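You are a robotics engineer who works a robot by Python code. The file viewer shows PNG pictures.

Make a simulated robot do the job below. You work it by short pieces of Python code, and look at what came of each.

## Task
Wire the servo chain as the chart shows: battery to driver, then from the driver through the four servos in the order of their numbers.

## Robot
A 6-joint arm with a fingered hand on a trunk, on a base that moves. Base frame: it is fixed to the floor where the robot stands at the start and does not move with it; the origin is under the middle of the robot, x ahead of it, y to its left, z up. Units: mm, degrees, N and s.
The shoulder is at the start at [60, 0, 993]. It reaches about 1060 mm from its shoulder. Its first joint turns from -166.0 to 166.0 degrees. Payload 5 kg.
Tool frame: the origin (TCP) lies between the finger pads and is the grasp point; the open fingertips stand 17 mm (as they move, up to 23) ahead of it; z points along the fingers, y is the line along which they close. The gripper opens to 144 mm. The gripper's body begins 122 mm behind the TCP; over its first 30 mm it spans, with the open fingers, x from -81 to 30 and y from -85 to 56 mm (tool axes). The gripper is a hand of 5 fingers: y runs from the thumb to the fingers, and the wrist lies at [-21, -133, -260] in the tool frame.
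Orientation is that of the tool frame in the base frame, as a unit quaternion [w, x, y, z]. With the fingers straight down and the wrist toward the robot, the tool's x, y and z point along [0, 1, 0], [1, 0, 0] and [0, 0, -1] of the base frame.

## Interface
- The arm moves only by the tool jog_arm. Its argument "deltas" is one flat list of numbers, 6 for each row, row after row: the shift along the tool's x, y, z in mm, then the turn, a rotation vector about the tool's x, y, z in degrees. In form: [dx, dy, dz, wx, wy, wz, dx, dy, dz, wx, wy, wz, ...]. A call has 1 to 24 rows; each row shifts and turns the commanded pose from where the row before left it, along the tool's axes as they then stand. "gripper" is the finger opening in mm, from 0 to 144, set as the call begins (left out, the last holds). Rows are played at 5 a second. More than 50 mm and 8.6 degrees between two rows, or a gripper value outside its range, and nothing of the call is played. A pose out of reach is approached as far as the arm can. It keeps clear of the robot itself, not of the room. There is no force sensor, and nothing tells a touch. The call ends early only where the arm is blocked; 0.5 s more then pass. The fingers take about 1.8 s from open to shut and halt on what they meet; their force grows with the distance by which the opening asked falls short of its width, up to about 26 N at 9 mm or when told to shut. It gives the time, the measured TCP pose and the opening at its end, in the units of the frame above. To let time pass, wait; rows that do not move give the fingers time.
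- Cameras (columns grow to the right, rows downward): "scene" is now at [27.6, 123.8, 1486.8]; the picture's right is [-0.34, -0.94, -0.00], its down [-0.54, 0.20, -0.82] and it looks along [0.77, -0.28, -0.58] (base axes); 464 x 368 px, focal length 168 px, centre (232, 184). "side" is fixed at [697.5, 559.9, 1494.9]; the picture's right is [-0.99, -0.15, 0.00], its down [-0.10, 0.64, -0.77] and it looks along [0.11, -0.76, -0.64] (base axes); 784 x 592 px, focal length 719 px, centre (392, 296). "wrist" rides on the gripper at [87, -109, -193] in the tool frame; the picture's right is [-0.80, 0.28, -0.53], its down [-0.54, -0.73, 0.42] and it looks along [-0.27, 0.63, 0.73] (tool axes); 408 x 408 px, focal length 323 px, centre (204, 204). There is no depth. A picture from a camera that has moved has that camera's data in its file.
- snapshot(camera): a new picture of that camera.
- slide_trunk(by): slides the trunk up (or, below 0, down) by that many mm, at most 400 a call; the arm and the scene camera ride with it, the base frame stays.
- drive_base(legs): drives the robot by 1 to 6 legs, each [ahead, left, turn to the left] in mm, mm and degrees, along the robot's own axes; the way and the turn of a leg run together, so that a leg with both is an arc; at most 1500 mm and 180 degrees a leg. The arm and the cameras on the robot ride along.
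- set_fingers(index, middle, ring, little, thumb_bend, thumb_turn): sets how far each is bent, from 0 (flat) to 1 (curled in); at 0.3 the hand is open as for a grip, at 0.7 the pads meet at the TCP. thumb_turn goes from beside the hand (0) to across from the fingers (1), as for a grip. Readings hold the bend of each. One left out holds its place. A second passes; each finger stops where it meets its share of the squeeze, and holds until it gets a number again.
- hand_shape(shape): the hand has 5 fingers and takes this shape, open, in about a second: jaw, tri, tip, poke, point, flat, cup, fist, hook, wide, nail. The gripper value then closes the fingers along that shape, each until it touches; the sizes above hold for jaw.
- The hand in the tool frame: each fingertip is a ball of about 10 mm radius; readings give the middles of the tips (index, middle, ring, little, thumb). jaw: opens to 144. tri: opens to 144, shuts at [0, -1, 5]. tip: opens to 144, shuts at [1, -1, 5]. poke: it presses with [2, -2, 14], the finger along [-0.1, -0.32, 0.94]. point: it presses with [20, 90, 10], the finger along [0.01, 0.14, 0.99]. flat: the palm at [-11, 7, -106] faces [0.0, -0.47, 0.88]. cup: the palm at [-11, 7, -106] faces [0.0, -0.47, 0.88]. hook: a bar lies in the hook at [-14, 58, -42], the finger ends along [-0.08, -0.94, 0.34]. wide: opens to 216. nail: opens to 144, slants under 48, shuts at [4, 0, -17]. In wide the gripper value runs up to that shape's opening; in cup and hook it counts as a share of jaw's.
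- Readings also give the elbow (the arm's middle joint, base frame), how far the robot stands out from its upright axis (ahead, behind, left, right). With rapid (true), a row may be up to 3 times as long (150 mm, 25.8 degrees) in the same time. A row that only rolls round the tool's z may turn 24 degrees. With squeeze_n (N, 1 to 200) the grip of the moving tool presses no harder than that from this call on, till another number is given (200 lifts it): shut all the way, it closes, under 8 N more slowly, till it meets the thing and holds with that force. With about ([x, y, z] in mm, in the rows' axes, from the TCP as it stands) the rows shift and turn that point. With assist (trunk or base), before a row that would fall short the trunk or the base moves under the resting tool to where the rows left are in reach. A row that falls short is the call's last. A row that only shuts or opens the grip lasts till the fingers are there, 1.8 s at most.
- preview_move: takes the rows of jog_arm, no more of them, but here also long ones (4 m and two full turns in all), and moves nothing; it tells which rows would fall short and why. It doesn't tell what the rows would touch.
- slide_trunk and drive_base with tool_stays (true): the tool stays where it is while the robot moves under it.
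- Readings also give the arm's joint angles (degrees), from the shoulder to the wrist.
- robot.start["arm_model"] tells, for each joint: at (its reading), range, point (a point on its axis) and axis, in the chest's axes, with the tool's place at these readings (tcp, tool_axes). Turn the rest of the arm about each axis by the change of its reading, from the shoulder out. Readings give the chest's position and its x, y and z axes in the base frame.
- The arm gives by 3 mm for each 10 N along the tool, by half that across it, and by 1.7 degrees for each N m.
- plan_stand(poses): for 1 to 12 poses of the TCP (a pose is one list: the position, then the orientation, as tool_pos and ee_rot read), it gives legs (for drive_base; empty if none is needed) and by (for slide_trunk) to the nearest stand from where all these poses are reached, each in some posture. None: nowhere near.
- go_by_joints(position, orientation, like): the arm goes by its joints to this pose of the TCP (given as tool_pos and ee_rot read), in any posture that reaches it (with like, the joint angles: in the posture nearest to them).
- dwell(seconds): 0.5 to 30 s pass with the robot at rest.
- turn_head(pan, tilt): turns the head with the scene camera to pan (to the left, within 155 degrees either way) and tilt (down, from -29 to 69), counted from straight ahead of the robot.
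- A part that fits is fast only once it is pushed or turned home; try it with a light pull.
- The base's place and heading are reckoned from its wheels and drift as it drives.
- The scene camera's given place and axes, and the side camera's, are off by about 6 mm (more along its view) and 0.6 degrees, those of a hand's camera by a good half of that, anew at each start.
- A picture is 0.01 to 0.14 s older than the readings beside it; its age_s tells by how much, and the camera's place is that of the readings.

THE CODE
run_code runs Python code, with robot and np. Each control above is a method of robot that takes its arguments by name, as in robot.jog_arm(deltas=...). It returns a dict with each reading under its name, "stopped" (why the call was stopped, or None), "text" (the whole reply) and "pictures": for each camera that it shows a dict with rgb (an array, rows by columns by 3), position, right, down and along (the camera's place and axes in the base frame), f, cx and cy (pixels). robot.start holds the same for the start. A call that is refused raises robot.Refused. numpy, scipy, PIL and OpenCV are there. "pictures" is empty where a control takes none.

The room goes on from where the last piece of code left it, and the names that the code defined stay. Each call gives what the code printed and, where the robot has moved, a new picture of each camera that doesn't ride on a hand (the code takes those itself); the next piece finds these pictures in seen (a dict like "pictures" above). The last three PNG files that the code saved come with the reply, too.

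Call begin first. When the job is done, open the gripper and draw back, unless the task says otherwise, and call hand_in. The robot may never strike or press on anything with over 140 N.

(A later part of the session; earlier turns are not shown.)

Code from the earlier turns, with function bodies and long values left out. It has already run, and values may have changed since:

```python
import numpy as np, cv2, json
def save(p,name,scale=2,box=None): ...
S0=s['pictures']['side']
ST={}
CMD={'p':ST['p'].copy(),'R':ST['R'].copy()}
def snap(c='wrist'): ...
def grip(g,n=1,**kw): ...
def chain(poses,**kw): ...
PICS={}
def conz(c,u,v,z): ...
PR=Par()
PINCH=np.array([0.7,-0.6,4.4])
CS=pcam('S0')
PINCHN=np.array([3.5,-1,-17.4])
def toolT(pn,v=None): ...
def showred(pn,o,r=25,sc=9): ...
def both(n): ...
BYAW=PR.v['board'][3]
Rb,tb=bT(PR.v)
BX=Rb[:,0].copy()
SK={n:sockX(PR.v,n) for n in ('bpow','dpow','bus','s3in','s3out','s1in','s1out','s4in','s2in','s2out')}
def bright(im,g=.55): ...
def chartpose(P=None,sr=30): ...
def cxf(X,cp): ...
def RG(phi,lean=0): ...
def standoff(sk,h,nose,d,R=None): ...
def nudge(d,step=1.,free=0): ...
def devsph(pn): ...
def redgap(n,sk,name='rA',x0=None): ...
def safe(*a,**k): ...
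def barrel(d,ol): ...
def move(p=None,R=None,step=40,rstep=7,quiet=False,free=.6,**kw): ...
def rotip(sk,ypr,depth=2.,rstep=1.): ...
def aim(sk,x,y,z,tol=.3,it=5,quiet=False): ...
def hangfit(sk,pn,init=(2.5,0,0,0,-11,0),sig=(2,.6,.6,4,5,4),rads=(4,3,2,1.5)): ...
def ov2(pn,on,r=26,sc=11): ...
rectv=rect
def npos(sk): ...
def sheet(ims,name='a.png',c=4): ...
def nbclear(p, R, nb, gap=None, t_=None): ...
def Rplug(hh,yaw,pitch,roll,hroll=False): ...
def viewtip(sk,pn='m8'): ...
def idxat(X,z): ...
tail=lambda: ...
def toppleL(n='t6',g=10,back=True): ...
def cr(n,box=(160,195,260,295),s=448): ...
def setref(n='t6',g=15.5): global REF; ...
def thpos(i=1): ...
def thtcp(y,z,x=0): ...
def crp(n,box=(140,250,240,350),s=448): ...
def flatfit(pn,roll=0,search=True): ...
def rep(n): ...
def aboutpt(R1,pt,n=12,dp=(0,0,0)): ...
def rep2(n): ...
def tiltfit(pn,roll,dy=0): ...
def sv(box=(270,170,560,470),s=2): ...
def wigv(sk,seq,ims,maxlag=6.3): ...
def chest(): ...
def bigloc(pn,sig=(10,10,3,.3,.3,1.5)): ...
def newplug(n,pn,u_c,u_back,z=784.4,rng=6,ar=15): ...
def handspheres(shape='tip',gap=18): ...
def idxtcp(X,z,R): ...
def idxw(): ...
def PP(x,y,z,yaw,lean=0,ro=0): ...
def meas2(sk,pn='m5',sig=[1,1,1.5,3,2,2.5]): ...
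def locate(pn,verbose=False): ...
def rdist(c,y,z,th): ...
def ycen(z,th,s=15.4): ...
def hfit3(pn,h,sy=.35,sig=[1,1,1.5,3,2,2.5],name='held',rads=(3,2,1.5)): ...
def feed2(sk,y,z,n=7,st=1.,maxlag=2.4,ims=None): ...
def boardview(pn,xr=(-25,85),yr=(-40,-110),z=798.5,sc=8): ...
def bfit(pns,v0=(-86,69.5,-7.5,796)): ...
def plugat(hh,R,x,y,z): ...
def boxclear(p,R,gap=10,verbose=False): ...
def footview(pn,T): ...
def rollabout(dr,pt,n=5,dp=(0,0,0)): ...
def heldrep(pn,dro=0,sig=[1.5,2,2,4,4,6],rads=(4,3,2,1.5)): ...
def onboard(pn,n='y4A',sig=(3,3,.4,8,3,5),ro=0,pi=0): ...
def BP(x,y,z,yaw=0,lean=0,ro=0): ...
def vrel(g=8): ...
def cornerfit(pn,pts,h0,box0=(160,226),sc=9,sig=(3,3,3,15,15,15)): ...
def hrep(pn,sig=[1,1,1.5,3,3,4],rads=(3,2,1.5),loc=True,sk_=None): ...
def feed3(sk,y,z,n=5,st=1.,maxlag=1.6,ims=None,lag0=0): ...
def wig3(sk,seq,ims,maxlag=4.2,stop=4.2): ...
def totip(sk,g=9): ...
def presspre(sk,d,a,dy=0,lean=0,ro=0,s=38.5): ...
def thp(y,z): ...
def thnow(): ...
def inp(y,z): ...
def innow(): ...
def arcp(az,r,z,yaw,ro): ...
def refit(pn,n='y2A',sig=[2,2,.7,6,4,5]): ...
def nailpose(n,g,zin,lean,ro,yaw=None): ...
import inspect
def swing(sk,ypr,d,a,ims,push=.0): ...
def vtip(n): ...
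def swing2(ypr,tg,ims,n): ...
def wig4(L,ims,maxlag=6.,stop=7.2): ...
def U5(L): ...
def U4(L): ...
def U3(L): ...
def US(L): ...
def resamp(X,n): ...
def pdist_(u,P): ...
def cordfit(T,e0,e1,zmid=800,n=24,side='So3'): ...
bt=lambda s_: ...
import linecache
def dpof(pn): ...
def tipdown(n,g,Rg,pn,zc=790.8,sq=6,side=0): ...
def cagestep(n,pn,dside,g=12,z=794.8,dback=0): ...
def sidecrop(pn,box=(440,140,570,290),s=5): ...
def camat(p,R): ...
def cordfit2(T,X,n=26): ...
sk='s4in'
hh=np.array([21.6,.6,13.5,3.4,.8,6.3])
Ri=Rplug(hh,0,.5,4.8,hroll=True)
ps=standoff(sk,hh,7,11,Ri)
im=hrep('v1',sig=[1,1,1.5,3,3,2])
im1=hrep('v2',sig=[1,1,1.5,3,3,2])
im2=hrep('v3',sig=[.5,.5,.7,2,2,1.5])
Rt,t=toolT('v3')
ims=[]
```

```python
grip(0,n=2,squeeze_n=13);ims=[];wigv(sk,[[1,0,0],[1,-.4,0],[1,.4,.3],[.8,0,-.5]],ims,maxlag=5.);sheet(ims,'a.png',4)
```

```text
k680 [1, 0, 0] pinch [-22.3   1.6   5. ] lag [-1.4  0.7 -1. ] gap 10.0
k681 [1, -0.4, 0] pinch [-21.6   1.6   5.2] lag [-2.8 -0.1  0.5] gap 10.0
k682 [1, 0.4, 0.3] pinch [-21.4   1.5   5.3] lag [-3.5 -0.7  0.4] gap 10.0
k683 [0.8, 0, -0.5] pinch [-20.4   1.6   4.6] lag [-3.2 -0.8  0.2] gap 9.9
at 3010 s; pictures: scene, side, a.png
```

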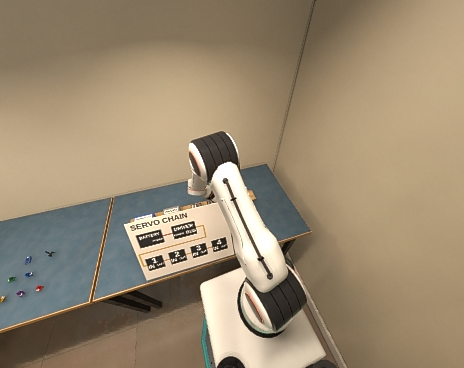

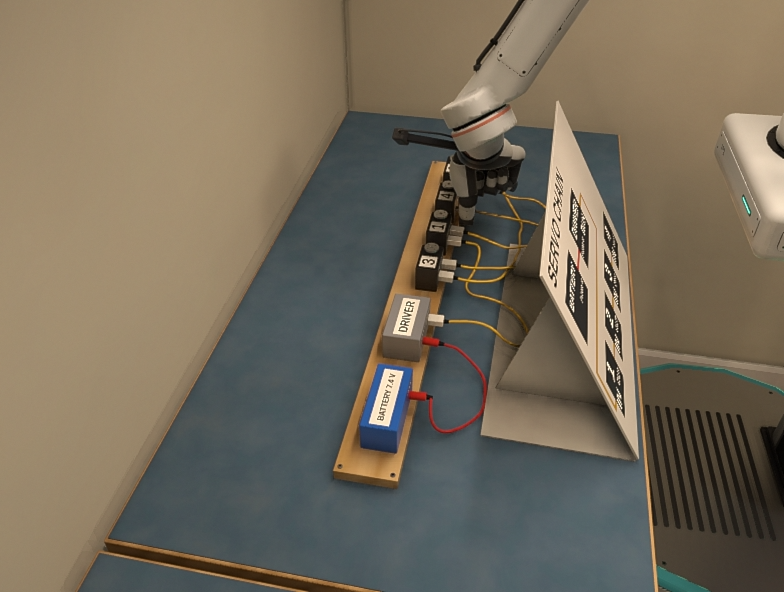

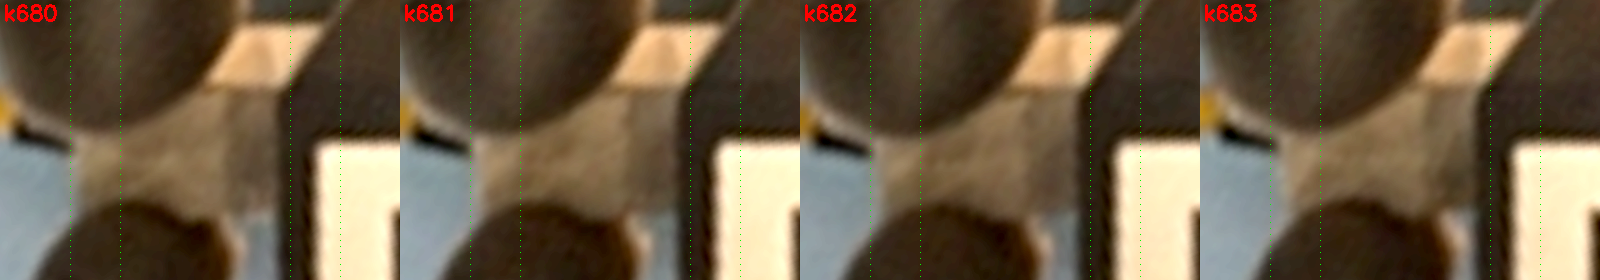

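```python
def wigv2(seq,ims,maxlag=5.8,stopx=-16.6):
    for d in seq:
        d=list(d)
        if -(Rb.T@(ST['p']-CMD['p']))[0]>maxlag-.9: d[0]=min(d[0],0)
        nudge(d,1);pn,q=npos(sk);lag=Rb.T@(ST['p']-CMD['p'])
        print(pn,d,'pinch',np.round(q,1),'lag',np.round(lag,1),'gap',ST['r']['finger_gap']);ims.append(rectv(pn,sk))
        if q[0]>stopx: break
ims=[];wigv2([[.8,-.7,0],[.7,.7,0],[.7,0,.7],[.7,-.7,0],[.6,0,-.7],[.6,.7,0],[.5,0,.6],[.5,-.5,0]],ims);sheet(ims,'a.png',4)
```

```text
k684 [0.8, -0.7, 0] pinch [-20.4   1.5   4.8] lag [-3.9 -0.4  0.4] gap 10.0
k685 [0.7, 0.7, 0] pinch [-20.    1.6   5. ] lag [-3.   0.1  1.6] gap 10.0
k686 [0.7, 0, 0.7] pinch [-19.1   1.6   5.1] lag [-3.4 -0.4  0.9] gap 10.0
k687 [0.7, -0.7, 0] pinch [-18.9   1.4   5.2] lag [-4.2  0.3 -0.1] gap 10.0
k688 [0.6, 0, -0.7] pinch [-18.5   1.    4.4] lag [-2.8  0.7  0.6] gap 10.0
k689 [0.6, 0.7, 0] pinch [-18.    1.4   4.6] lag [-3.   0.4  0.8] gap 9.5
k690 [0.5, 0, 0.6] pinch [-17.8   1.4   4.7] lag [-3.5  0.4  0.2] gap 9.5
k691 [0.5, -0.5, 0] pinch [-17.8   1.2   4.7] lag [-4.3 -0.7  0.4] gap 9.5
at 3014 s; pictures: scene, side, a.png
```

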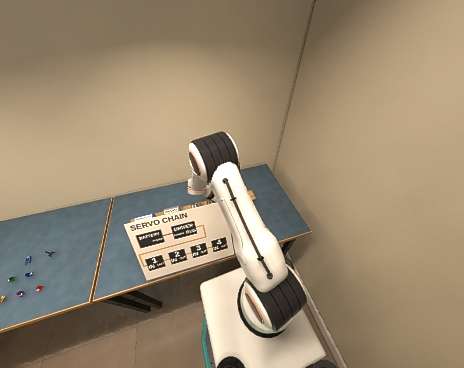

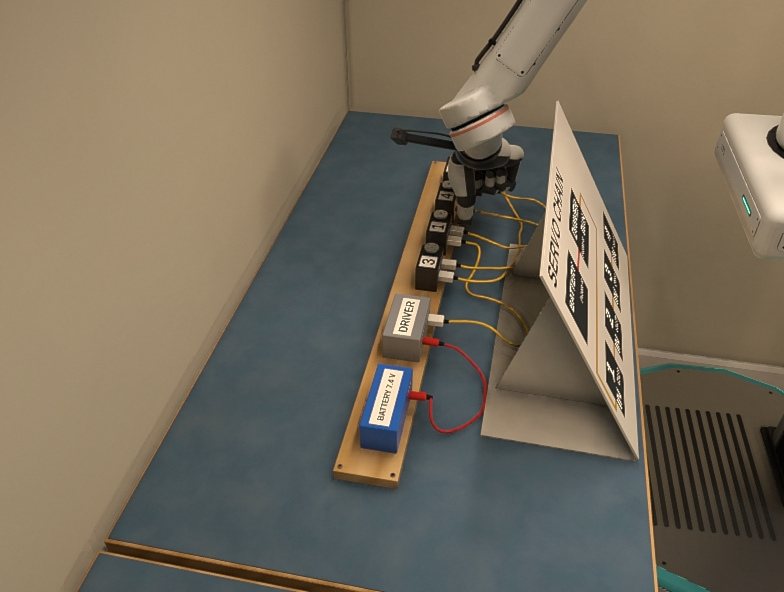

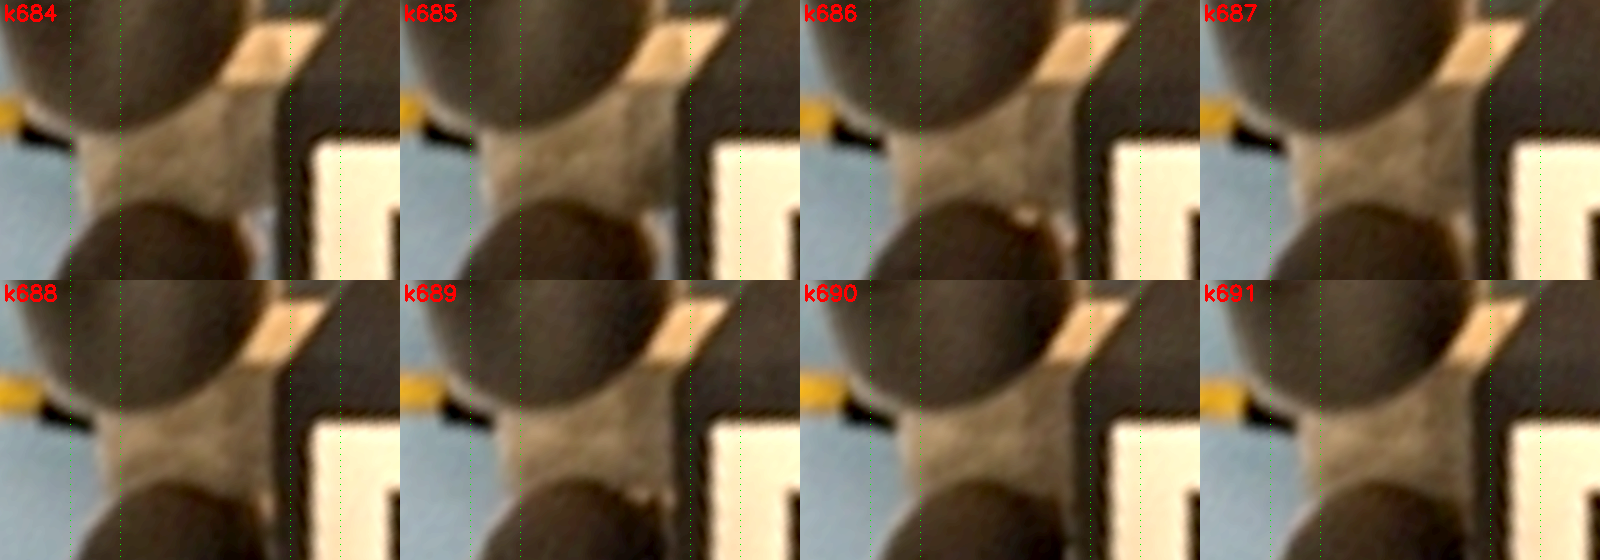

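```python
ims=[];wigv2([[.7,.7,0],[.6,0,-.6],[.6,-.7,0],[.6,0,.7],[.6,.7,0],[.5,0,-.6],[.5,-.6,0],[.5,0,.4]],ims,maxlag=6.,stopx=-15.);sheet(ims,'a.png',4)
```

```text
k692 [0.7, 0.7, 0] pinch [-14.8   1.9   5.4] lag [-2.7  1.5  0.4] gap 9.4
at 3014 s; pictures: scene, side, a.png
```

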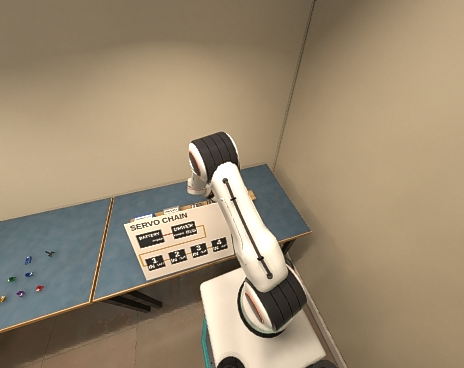

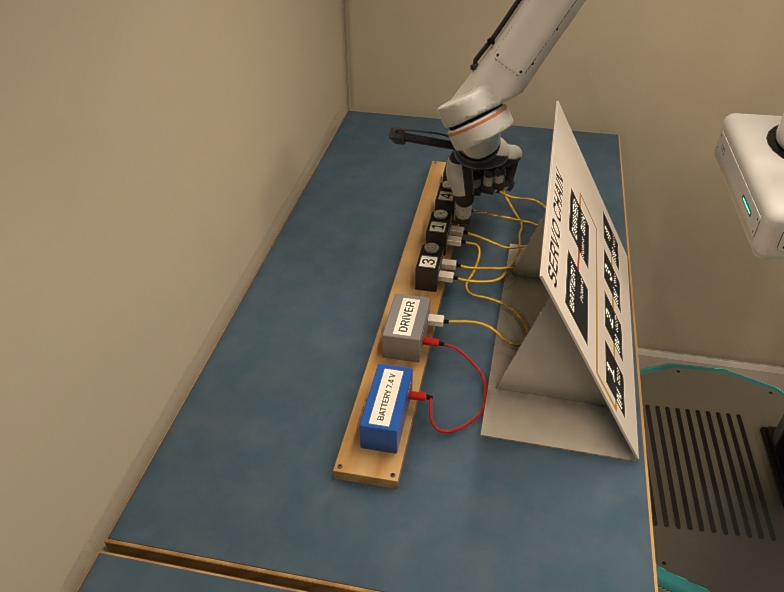

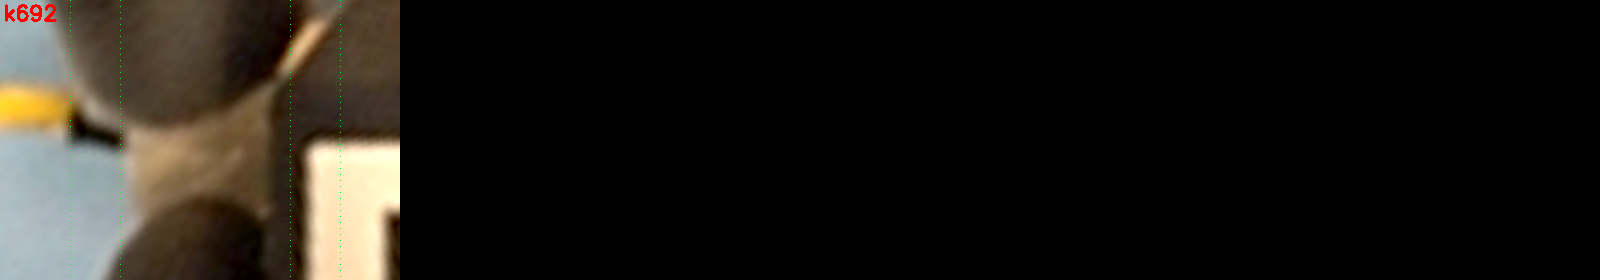

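```python
lag=Rb.T@(ST['p']-CMD['p']);nudge([lag[0]+.3,.5,0],1);grip(13,n=3,squeeze_n=6);print(ST['r']['finger_gap'],nbclear(ST['p'],ST['R'],'s1out'))
rotip(sk,[0,0,3.5],depth=-15);grip(16.5,n=2);print(ST['r']['finger_gap'],nbclear(ST['p'],ST['R'],'s1out'))
move(CMD['p']+[0,0,10]-BX*1.5,step=3,quiet=True,free=0);move(CMD['p']+[0,0,22]-BX*10,step=5,quiet=True,free=.5)
R=RG(BYAW,1);safe([(SK[sk]+Rb@[-50,-10,40]-R@PINCHN,R)],cl=3,step=8,rstep=3);both('v5');locate('v5');devsph('v5');ims=[]
for s_ in ('s4in','s1out','s2in','s2out'):
    hangfit(s_,'v5',(6.8,0,0,0,0,0));ims.append(cv2.resize(ov2('v5',['seat'],34,7),(476,476)))
sheet(ims,'a.png',4);save(bright(PICS['v5']['rgb'],.8),'b.png',2)
```

```text
12.0 2.8
15.9 4.7
at [ 685.2 -499.4  839.5] err [-1.6  1.  -0.6] [ 0.4  0.1 -0. ] gap 16.9 J [-9.8, 35.7, 0.0, 114.9, -63.9, 59.9, 124.5]
  s4in v5 tip [7.3, -0.3, 0.2] ang [-0.0, -1.8, 6.3] +- [0.2, 0.3, 0.5, 1.3, 2.7, 1.0]
  s1out v5 tip [6.7, -0.0, 0.4] ang [-3.2, -4.2, -0.1] +- [0.3, 0.1, 0.6, 0.6, 3.3, 0.7]
  s2in v5 tip [7.1, -0.1, 0.0] ang [-2.3, -1.0, 2.1] +- [0.2, 0.4, 0.5, 2.2, 2.5, 1.1]
  s2out v5 tip [7.0, -0.2, 0.2] ang [-2.3, -2.5, -0.6] +- [0.2, 0.5, 0.5, 2.4, 2.6, 1.3]
at 3021 s; pictures: scene, side, a.png, b.png
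```

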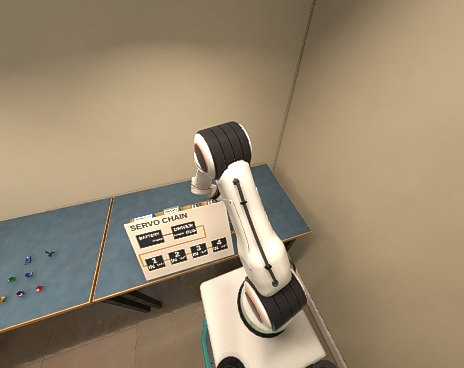

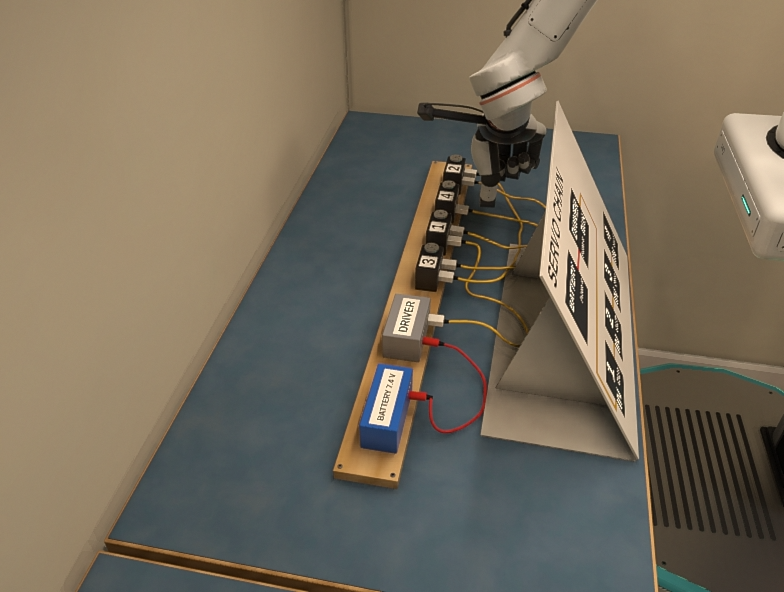

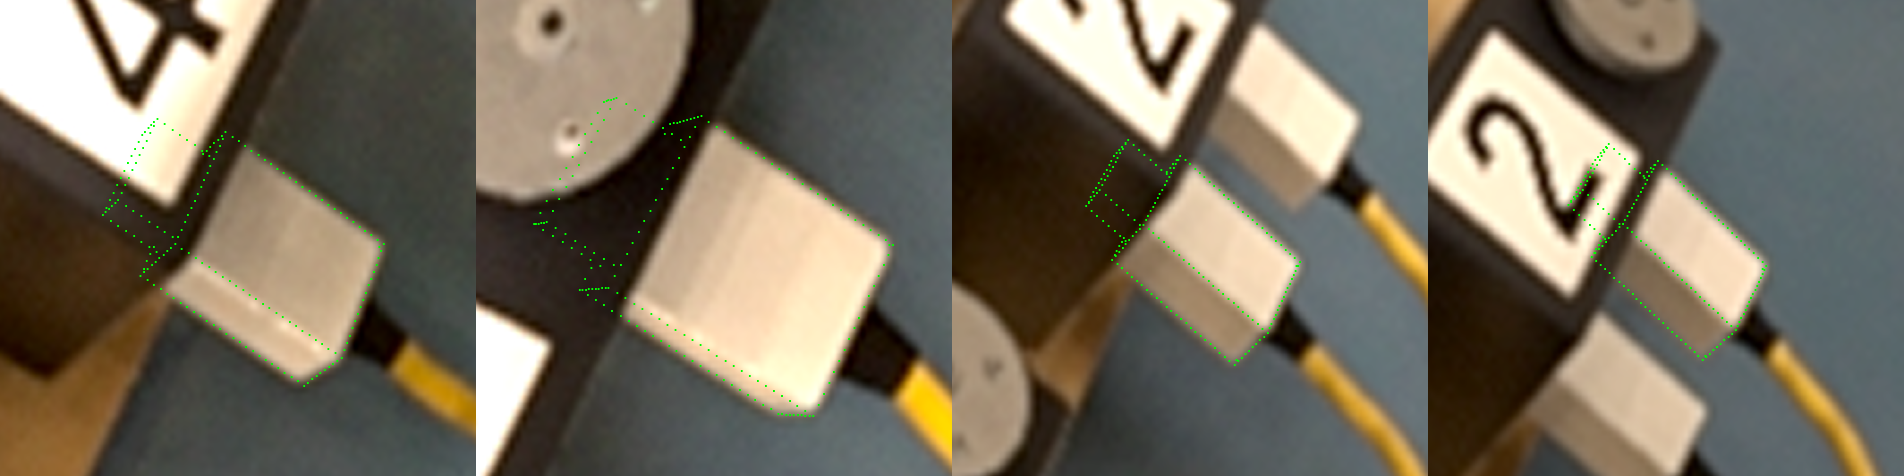

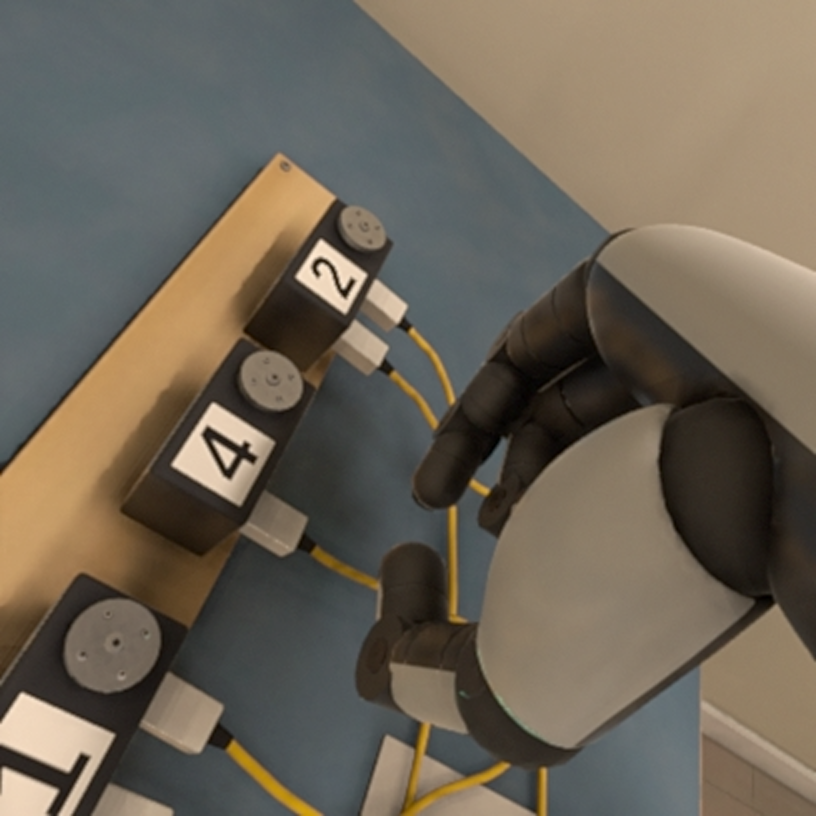

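```python
ks=[k for k in linecache.cache if str(k).startswith('code')]
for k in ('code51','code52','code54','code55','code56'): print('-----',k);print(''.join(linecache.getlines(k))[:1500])
cp_=chartpose();print(cp_)
for X in ((522,-29,782),(498,-448,782),(651,-452,1044),(675,-33,1044),(699,-121,783),(683.5,-374,783)): print(X,np.round(cxf(np.array(X,float),cp_)))
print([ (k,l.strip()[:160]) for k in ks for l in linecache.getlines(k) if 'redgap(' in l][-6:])
```

```text
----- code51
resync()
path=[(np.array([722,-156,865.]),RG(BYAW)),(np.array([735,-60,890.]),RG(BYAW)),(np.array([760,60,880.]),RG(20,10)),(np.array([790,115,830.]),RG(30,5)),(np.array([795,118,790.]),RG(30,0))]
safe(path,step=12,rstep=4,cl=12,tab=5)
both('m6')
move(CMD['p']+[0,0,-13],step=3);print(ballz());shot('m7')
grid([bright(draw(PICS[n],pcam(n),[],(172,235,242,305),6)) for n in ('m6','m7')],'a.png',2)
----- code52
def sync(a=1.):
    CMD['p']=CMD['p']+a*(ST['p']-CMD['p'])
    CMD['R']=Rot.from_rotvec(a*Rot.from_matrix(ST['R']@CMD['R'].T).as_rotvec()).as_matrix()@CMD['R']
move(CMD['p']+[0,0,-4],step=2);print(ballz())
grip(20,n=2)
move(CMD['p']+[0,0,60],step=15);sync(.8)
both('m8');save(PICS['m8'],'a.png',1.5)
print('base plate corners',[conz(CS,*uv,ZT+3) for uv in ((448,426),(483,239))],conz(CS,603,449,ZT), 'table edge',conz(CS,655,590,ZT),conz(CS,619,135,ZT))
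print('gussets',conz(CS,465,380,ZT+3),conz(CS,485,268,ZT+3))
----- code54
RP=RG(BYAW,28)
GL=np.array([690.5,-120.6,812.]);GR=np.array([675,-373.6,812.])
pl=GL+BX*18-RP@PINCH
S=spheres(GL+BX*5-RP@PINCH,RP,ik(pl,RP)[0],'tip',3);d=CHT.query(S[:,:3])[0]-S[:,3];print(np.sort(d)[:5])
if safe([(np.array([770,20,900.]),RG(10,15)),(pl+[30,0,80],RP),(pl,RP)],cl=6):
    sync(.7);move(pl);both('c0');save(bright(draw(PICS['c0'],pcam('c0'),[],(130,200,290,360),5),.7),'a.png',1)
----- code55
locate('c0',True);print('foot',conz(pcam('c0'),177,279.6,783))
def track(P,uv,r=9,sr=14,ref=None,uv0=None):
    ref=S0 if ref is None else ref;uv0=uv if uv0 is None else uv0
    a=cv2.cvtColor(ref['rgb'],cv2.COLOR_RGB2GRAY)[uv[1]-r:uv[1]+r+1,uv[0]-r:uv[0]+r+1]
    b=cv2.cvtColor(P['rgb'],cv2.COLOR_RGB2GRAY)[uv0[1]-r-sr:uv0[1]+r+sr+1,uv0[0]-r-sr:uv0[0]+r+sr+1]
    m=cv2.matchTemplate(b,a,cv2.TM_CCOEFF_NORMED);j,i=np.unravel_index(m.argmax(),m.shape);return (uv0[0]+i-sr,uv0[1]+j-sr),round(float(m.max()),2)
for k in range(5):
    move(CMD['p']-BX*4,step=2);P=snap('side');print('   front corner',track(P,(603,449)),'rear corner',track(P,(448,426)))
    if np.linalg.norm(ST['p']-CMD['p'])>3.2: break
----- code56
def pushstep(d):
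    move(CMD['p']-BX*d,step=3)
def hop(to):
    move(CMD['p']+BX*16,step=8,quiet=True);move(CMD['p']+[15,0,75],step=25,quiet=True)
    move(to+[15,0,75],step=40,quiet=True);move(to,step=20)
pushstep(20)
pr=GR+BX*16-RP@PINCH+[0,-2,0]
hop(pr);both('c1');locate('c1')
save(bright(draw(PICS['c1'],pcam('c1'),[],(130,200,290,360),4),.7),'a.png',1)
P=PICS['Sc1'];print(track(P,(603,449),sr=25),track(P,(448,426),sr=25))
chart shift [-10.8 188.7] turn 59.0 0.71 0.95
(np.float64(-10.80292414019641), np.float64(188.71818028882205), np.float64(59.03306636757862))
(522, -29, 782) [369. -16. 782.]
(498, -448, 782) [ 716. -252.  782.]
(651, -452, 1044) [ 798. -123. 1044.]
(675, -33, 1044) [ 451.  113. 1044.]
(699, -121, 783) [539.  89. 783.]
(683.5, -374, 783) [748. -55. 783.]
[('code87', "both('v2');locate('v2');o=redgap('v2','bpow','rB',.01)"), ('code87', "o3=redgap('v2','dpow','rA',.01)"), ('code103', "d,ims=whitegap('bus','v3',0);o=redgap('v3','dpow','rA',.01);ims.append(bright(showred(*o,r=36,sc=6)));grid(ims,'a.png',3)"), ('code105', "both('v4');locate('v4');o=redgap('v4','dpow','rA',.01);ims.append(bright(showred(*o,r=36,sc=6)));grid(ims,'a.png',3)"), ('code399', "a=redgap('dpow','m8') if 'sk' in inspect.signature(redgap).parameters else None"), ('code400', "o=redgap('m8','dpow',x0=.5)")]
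at 3021 s; pictures: none, as the robot has not moved
```

```python
P=snap('side');PICS['Snow']=P
a=S0['rgb'][80:500,400:680];b=P['rgb'][80:500,400:680]
sheet([cv2.resize(x,None,fx=3,fy=3,interpolation=cv2.INTER_CUBIC) for x in (a,b)],'a.png',2)
```

```text
at 3021 s; pictures: a.png
```

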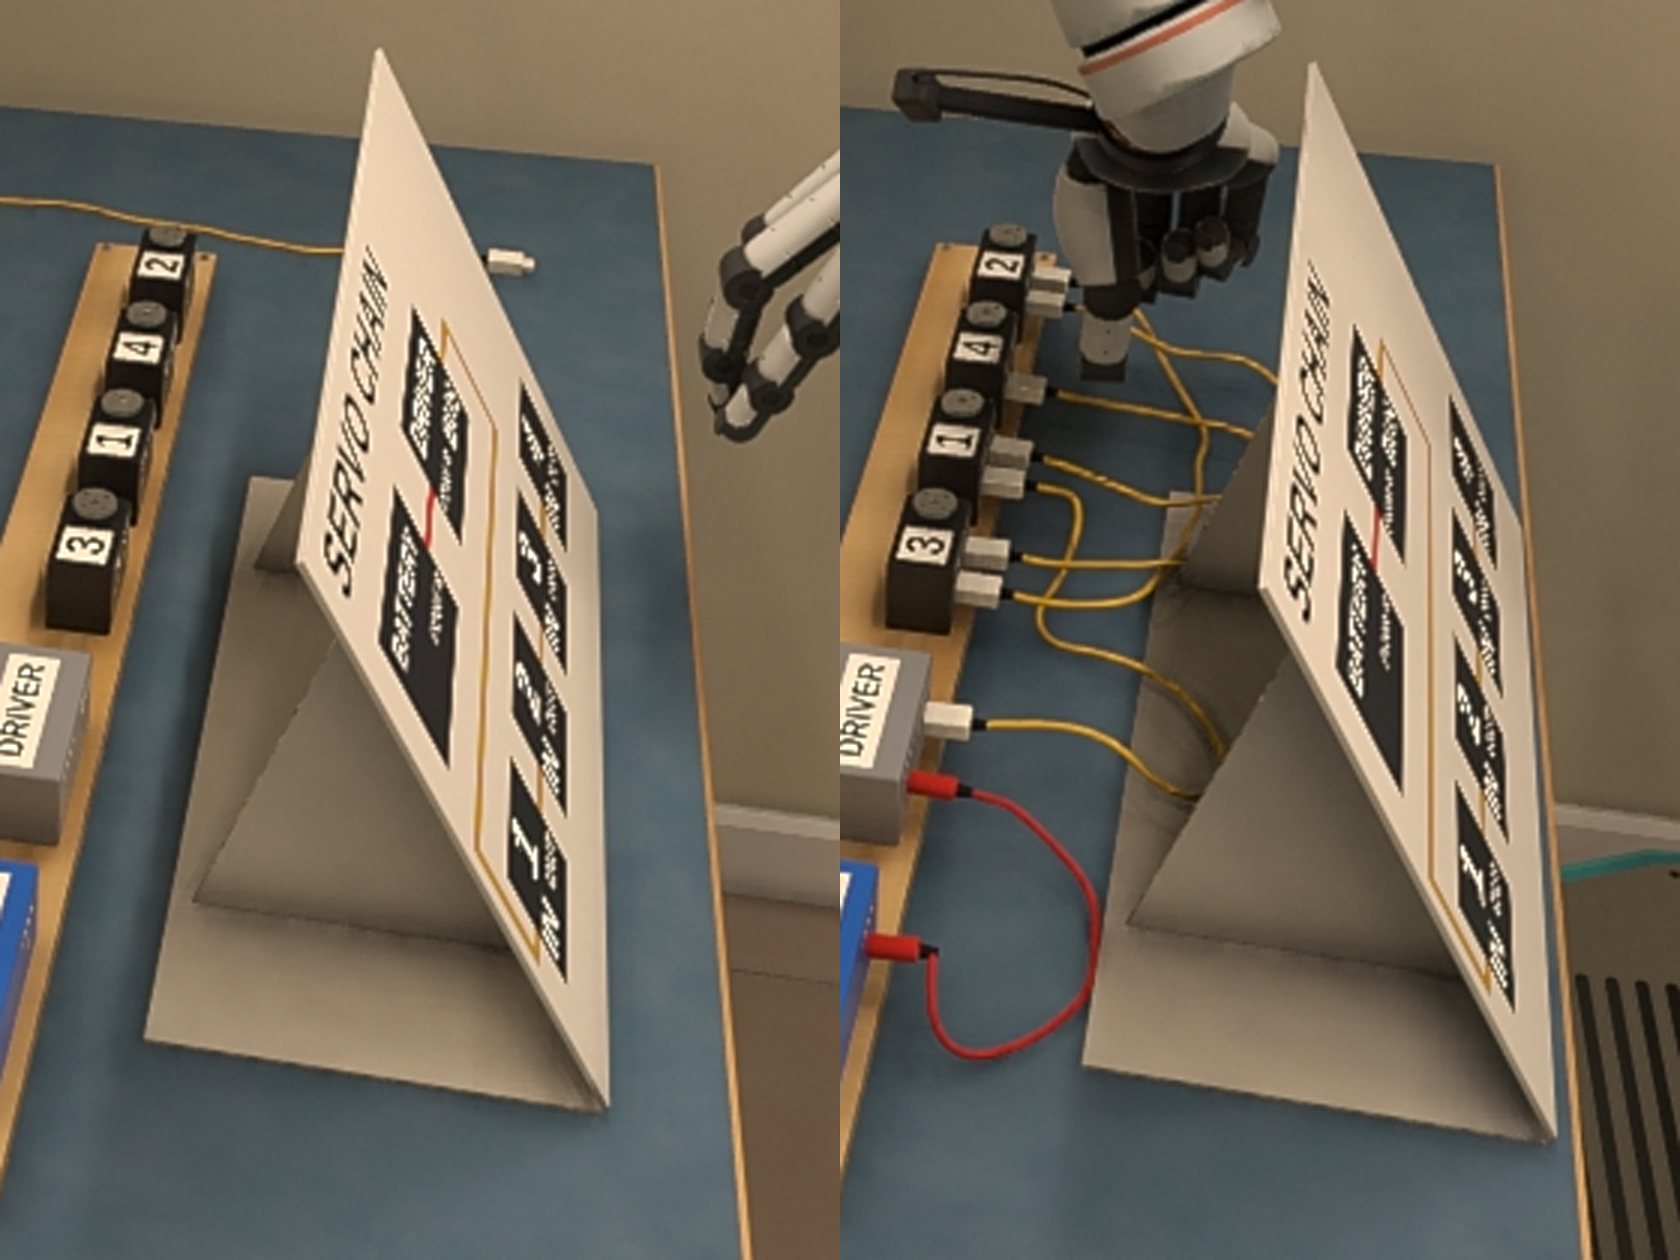

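```python
UO=np.array([(146,1038),(606,1108),(300,565),(379,48),(251,477)])/3+[400,80];UN=(np.array([(1084,1064),(1555,1140),(1262,587),(1313,63),(1171,492)])-[840,0])/3+[400,80];ZC=[783,781,1044,1044,783]
XO=np.array([conz(CS,*u,z) for u,z in zip(UO,ZC)]);XN=np.array([conz(CS,*u,z) for u,z in zip(UN,ZC)]);print(np.round(XO),np.round(XN-XO,1))
totip('s4in',9);RES={}
def look(sk_,pn,names,dy=0):
    R=RG(BYAW,2);safe([(SK[sk_]+Rb@[-40,dy,48]-R@PINCH,R)],cl=4,step=10,rstep=3);both(pn);locate(pn);devsph(pn);ims=[]
    for s_ in names:
        RES[s_,pn]=hangfit(s_,pn,(6.8,0,0,0,0,0));ims.append(cv2.resize(ov2(pn,['seat'],34,7),(476,476)))
    return ims
ims=look('s1out','w1',['s1out','s1in','s4in'],10)+look('s1in','w2',['s1out','s1in'],25)+look('s3out','w3',['s3out','s3in'],20)
sheet(ims,'a.png',4)
```

```text
[[ 714.  -38.  783.]
 [ 524.  -27.  781.]
 [ 670.  -33. 1044.]
 [ 644. -456. 1044.]
 [ 689. -456.  783.]] [[-41.9   8.6   0. ]
 [-42.3  10.7   0. ]
 [-41.2   7.1   0. ]
 [-45.   12.1   0. ]
 [-45.4   9.1   0. ]]
at [ 713.5 -492.5  882.1] err [ 0.6 -0.7  0.3] [-0.5  0.1  0.1] gap 16.9 J [-11.2, 31.4, 0.0, 114.4, -65.6, 62.0, 125.7]
at [ 703.2 -413.8  870.5] err [-1.7  2.2  0.7] [ 0.2 -0.2 -0.3] gap 8.2 J [-18.9, 36.1, 0.0, 107.4, -58.5, 71.0, 118.9]
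  s1out w1 tip [6.8, 0.0, 0.3] ang [-3.1, -3.3, -1.8] +- [0.3, 0.4, 0.5, 1.7, 3.4, 1.6]
  s1in w1 tip [7.1, -0.0, 0.1] ang [0.4, -2.0, 5.6] +- [0.3, 0.3, 0.6, 1.3, 3.3, 1.2]
  s4in w1 tip [7.2, -0.0, 0.2] ang [-0.0, -1.6, 1.0] +- [0.3, 0.4, 0.5, 2.3, 3.0, 1.3]
at [ 708.  -370.8  869.8] err [0.5 0.2 0.1] [ 0.3 -0.2 -0.3] gap 8.2 J [-23.1, 38.2, 0.0, 103.3, -56.8, 74.7, 118.6]
  s1out w2 tip [6.7, 0.0, 0.1] ang [-2.6, -2.5, 1.2] +- [0.3, 0.4, 0.5, 2.1, 3.2, 1.4]
  s1in w2 tip [7.0, 0.2, 0.1] ang [0.4, -1.4, -1.1] +- [0.3, 0.3, 0.5, 1.8, 3.3, 1.3]
at [ 711.3 -310.4  870.2] err [0.3 0.8 0.6] [-0.2  0.2  0.2] gap 8.2 J [-28.7, 41.7, 0.0, 96.9, -55.4, 80.5, 117.6]
  s3out w3 tip [7.1, 0.2, 0.1] ang [1.6, -1.5, 0.6] +- [0.3, 0.4, 0.5, 1.8, 3.3, 1.4]
  s3in w3 tip [7.0, -0.3, 0.1] ang [-1.6, -1.8, 3.8] +- [0.3, 0.3, 0.6, 1.5, 3.4, 1.3]
at 3032 s; pictures: scene, side, a.png
```

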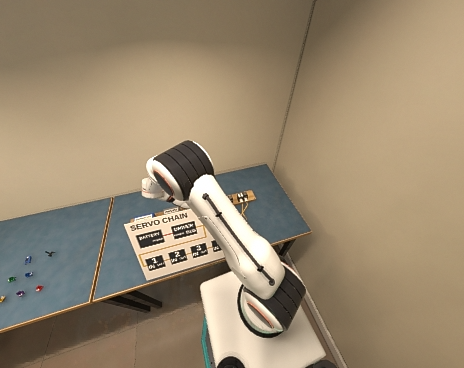

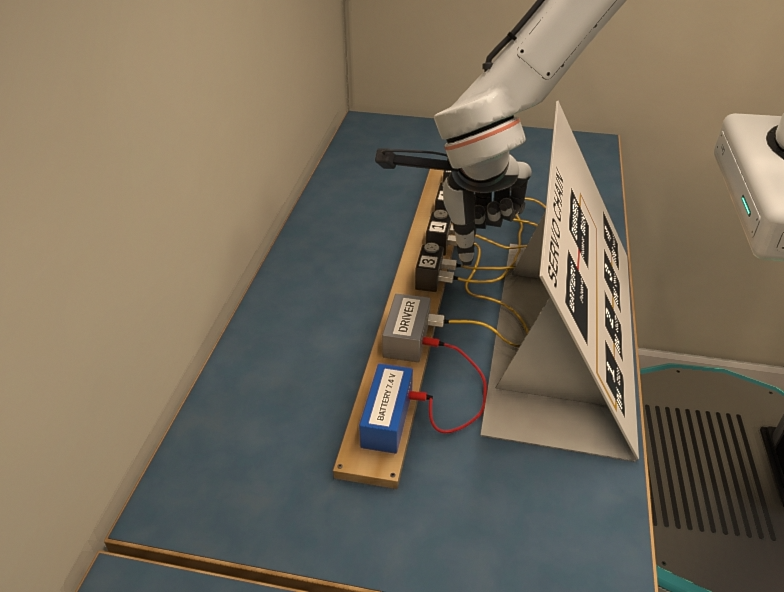

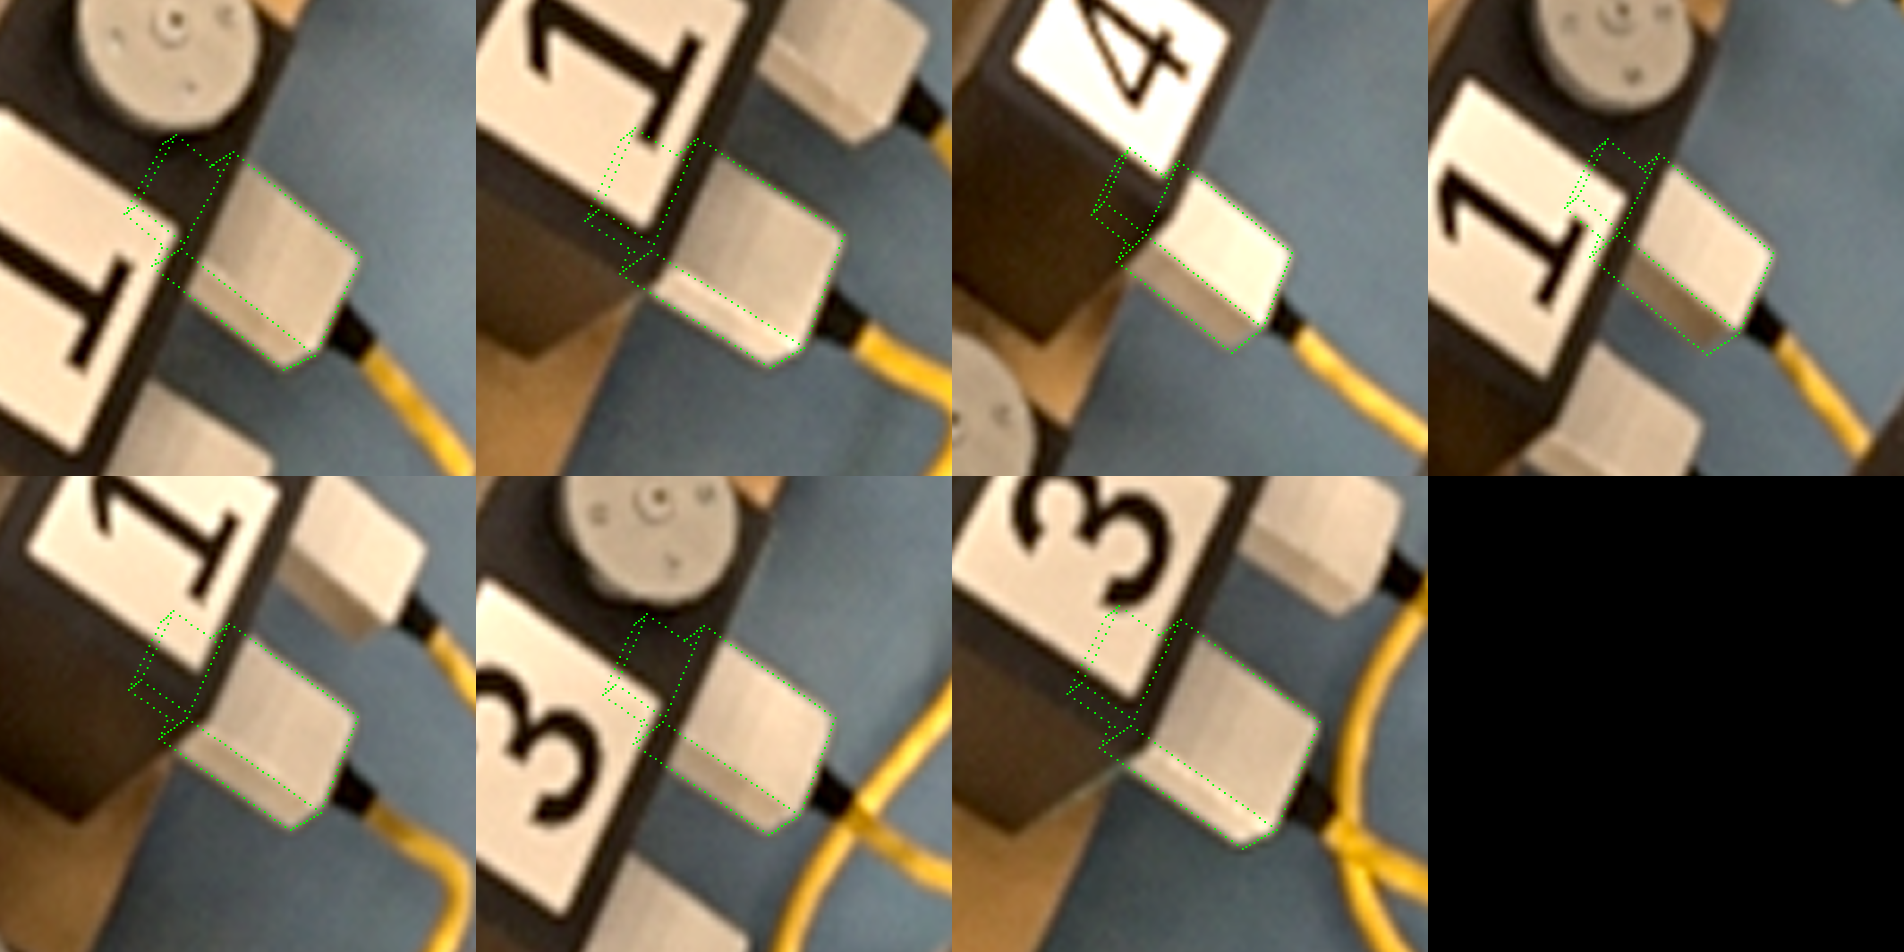

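```python
print({k:np.round(SK[k],1).tolist() for k in ('bus','dpow','bpow')})
for s_ in ('bus','dpow','bpow'):
    R=RG(BYAW,2);P=(SK[s_]+Rb@[-40,0,52]-R@PINCH,R);print(s_,chain([P]))
ims=look('bus','w4',['bus'],0)
o=redgap('w4','dpow','rA',.5);ims.append(cv2.resize(bright(showred(*o,r=36,sc=6)),(476,476)))
R=RG(BYAW,2);safe([(SK['dpow']+Rb@[-42,0,48]-R@PINCH,R)],cl=4,step=10,rstep=3);both('w5');locate('w5')
o=redgap('w5','dpow','rA',.5);ims.append(cv2.resize(bright(showred(*o,r=36,sc=6)),(476,476)));hangfit('bus','w5',(6.8,0,0,0,0,0));ims.append(cv2.resize(ov2('w5',['seat'],34,7),(476,476)))
sheet(ims,'a.png',4);save(bright(PICS['w5']['rgb'],.8),'b.png',2)
```

```text
{'bus': [757.9, -200.2, 817.0], 'dpow': [760.5, -156.2, 816.9], 'bpow': [766.4, -53.3, 816.8]}
bus [({'chart': 17, 'dev': 34, 'table': 76, 'wall': 211, 'rwall': 513, 'jump': 4, 'err': np.float64(0.0), 'j6': 83}, array([-37.5,  49.6,   0. ,  81.3, -54.4,  92.9, 114.6]))]
dpow [({'chart': 17, 'dev': 34, 'table': 75, 'wall': 211, 'rwall': 513, 'jump': 4, 'err': np.float64(0.0), 'j6': 83}, array([-40.4,  53.9,   0. ,  73.1, -55.2,  98.7, 112.5]))]
bpow [({'chart': 18, 'dev': 34, 'table': 75, 'wall': 211, 'rwall': 513, 'jump': 8, 'err': np.float64(0.0), 'j6': 83}, array([-46.2,  68.8,   0. ,  45.2, -62. , 118.5, 102.1]))]
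at [ 718.4 -197.6  870. ] err [0.9 0.8 0.5] [-0.2  0.2  0.2] gap 8.2 J [-37.4, 50.1, 0.0, 81.1, -54.4, 92.7, 114.6]
  bus w4 tip [7.1, 0.3, 0.1] ang [1.9, -1.0, -4.3] +- [0.3, 0.3, 0.5, 1.6, 3.6, 1.5]
    w4 shoulder [-0.62, 0.22, -0.08] yaw,pitch [-0.2, -3.7]
at [ 716.9 -154.   869.4] err [-1.1  0.3 -0. ] [0.2 0.2 0.1] gap 8.2 J [-40.3, 53.9, 0.0, 73.9, -54.6, 97.6, 113.1]
    w5 shoulder [-0.76, 0.1, -0.07] yaw,pitch [-0.9, -2.3]
  bus w5 tip [6.3, -0.0, 0.0] ang [-0.3, -0.2, -0.2] +- [0.5, 0.6, 0.6, 3.4, 4.5, 3.8]
at 3036 s; pictures: scene, side, a.png, b.png
```

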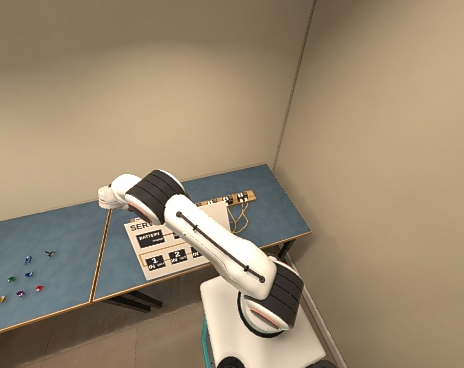

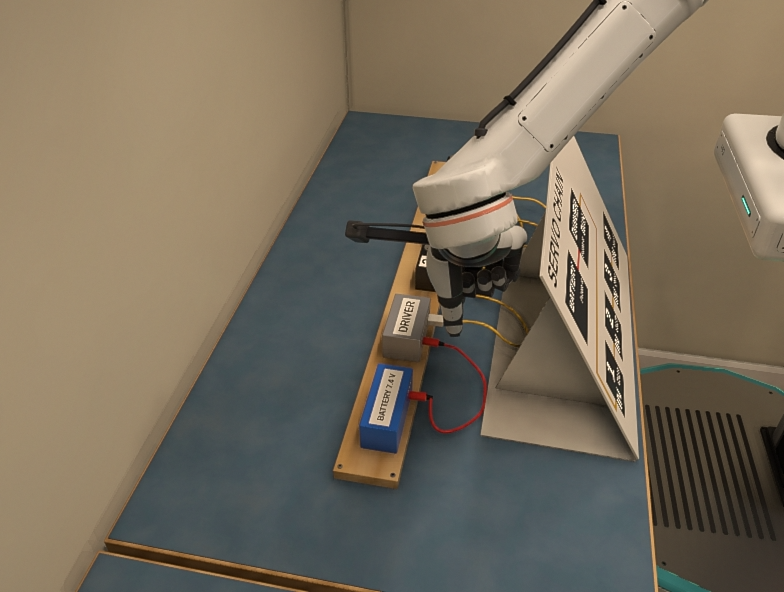

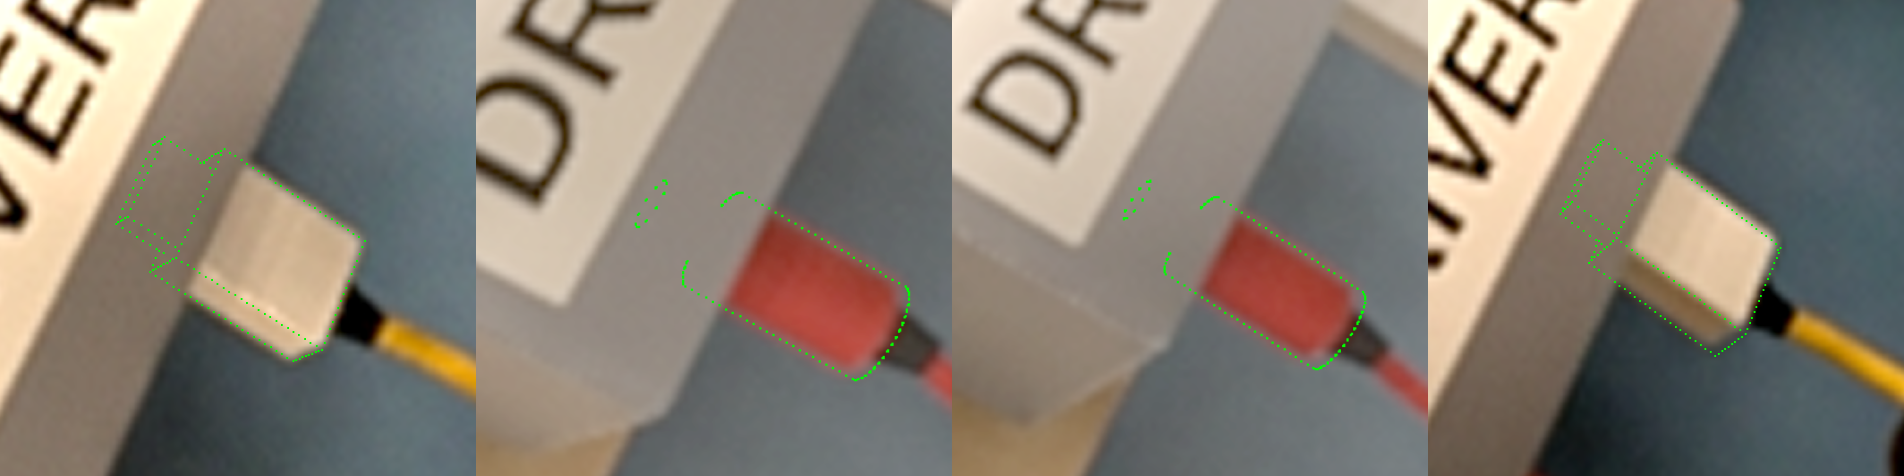

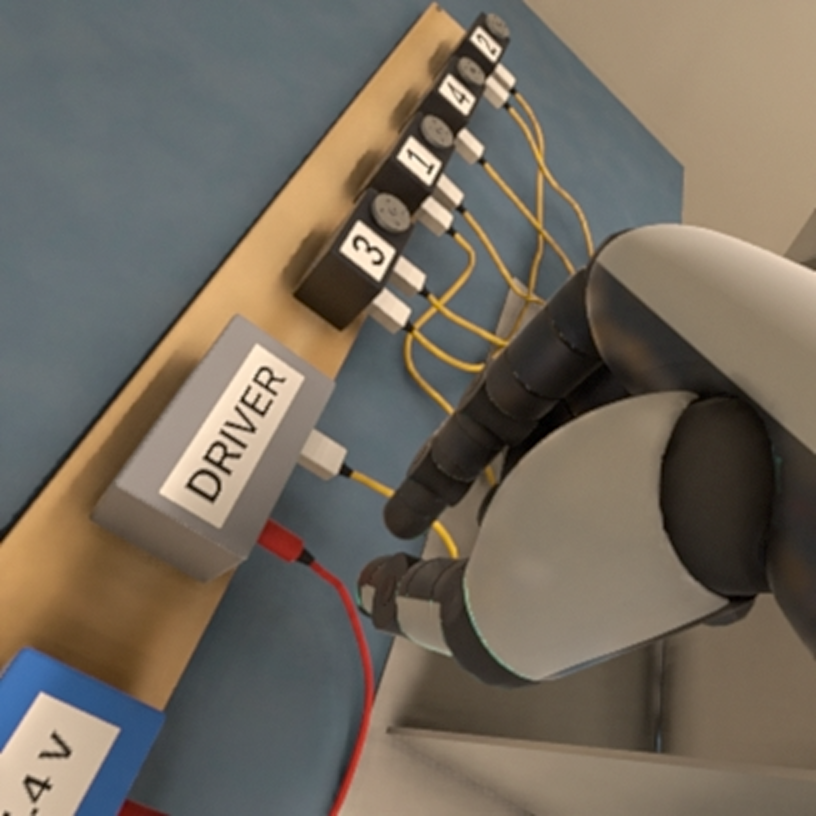

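```python
R=RG(BYAW,2);P=(SK['bpow']+Rb@[-42,-8,50]-R@PINCH,R);print(chain([P]));safe([P],cl=4,step=10,rstep=3);both('w6');locate('w6')
o=redgap('w6','bpow','rB',.5);ims=[cv2.resize(bright(showred(*o,r=36,sc=6)),(476,476))]
o=redgap('w6','dpow','rA',.5);ims.append(cv2.resize(bright(showred(*o,r=36,sc=6)),(476,476)))
sheet(ims,'a.png',2);save(bright(PICS['w6']['rgb'],.8),'b.png',2)
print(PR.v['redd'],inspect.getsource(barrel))
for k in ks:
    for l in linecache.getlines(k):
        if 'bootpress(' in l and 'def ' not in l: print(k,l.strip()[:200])
```

```text
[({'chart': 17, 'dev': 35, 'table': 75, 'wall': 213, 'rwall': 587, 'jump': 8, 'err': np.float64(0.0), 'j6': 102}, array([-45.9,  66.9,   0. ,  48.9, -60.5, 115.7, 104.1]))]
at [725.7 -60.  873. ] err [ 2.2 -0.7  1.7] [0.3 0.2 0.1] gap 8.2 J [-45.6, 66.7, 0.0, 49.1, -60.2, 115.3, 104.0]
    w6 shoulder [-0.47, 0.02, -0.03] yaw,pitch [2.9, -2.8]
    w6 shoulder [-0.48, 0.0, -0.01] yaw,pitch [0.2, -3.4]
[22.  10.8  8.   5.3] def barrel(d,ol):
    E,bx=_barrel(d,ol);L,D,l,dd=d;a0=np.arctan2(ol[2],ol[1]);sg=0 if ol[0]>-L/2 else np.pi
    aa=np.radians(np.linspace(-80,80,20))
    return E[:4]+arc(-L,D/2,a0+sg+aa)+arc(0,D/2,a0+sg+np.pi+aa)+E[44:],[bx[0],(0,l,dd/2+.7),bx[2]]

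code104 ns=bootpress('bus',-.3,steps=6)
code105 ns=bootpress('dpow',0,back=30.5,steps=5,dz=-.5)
at 3039 s; pictures: scene, side, a.png, b.png
```

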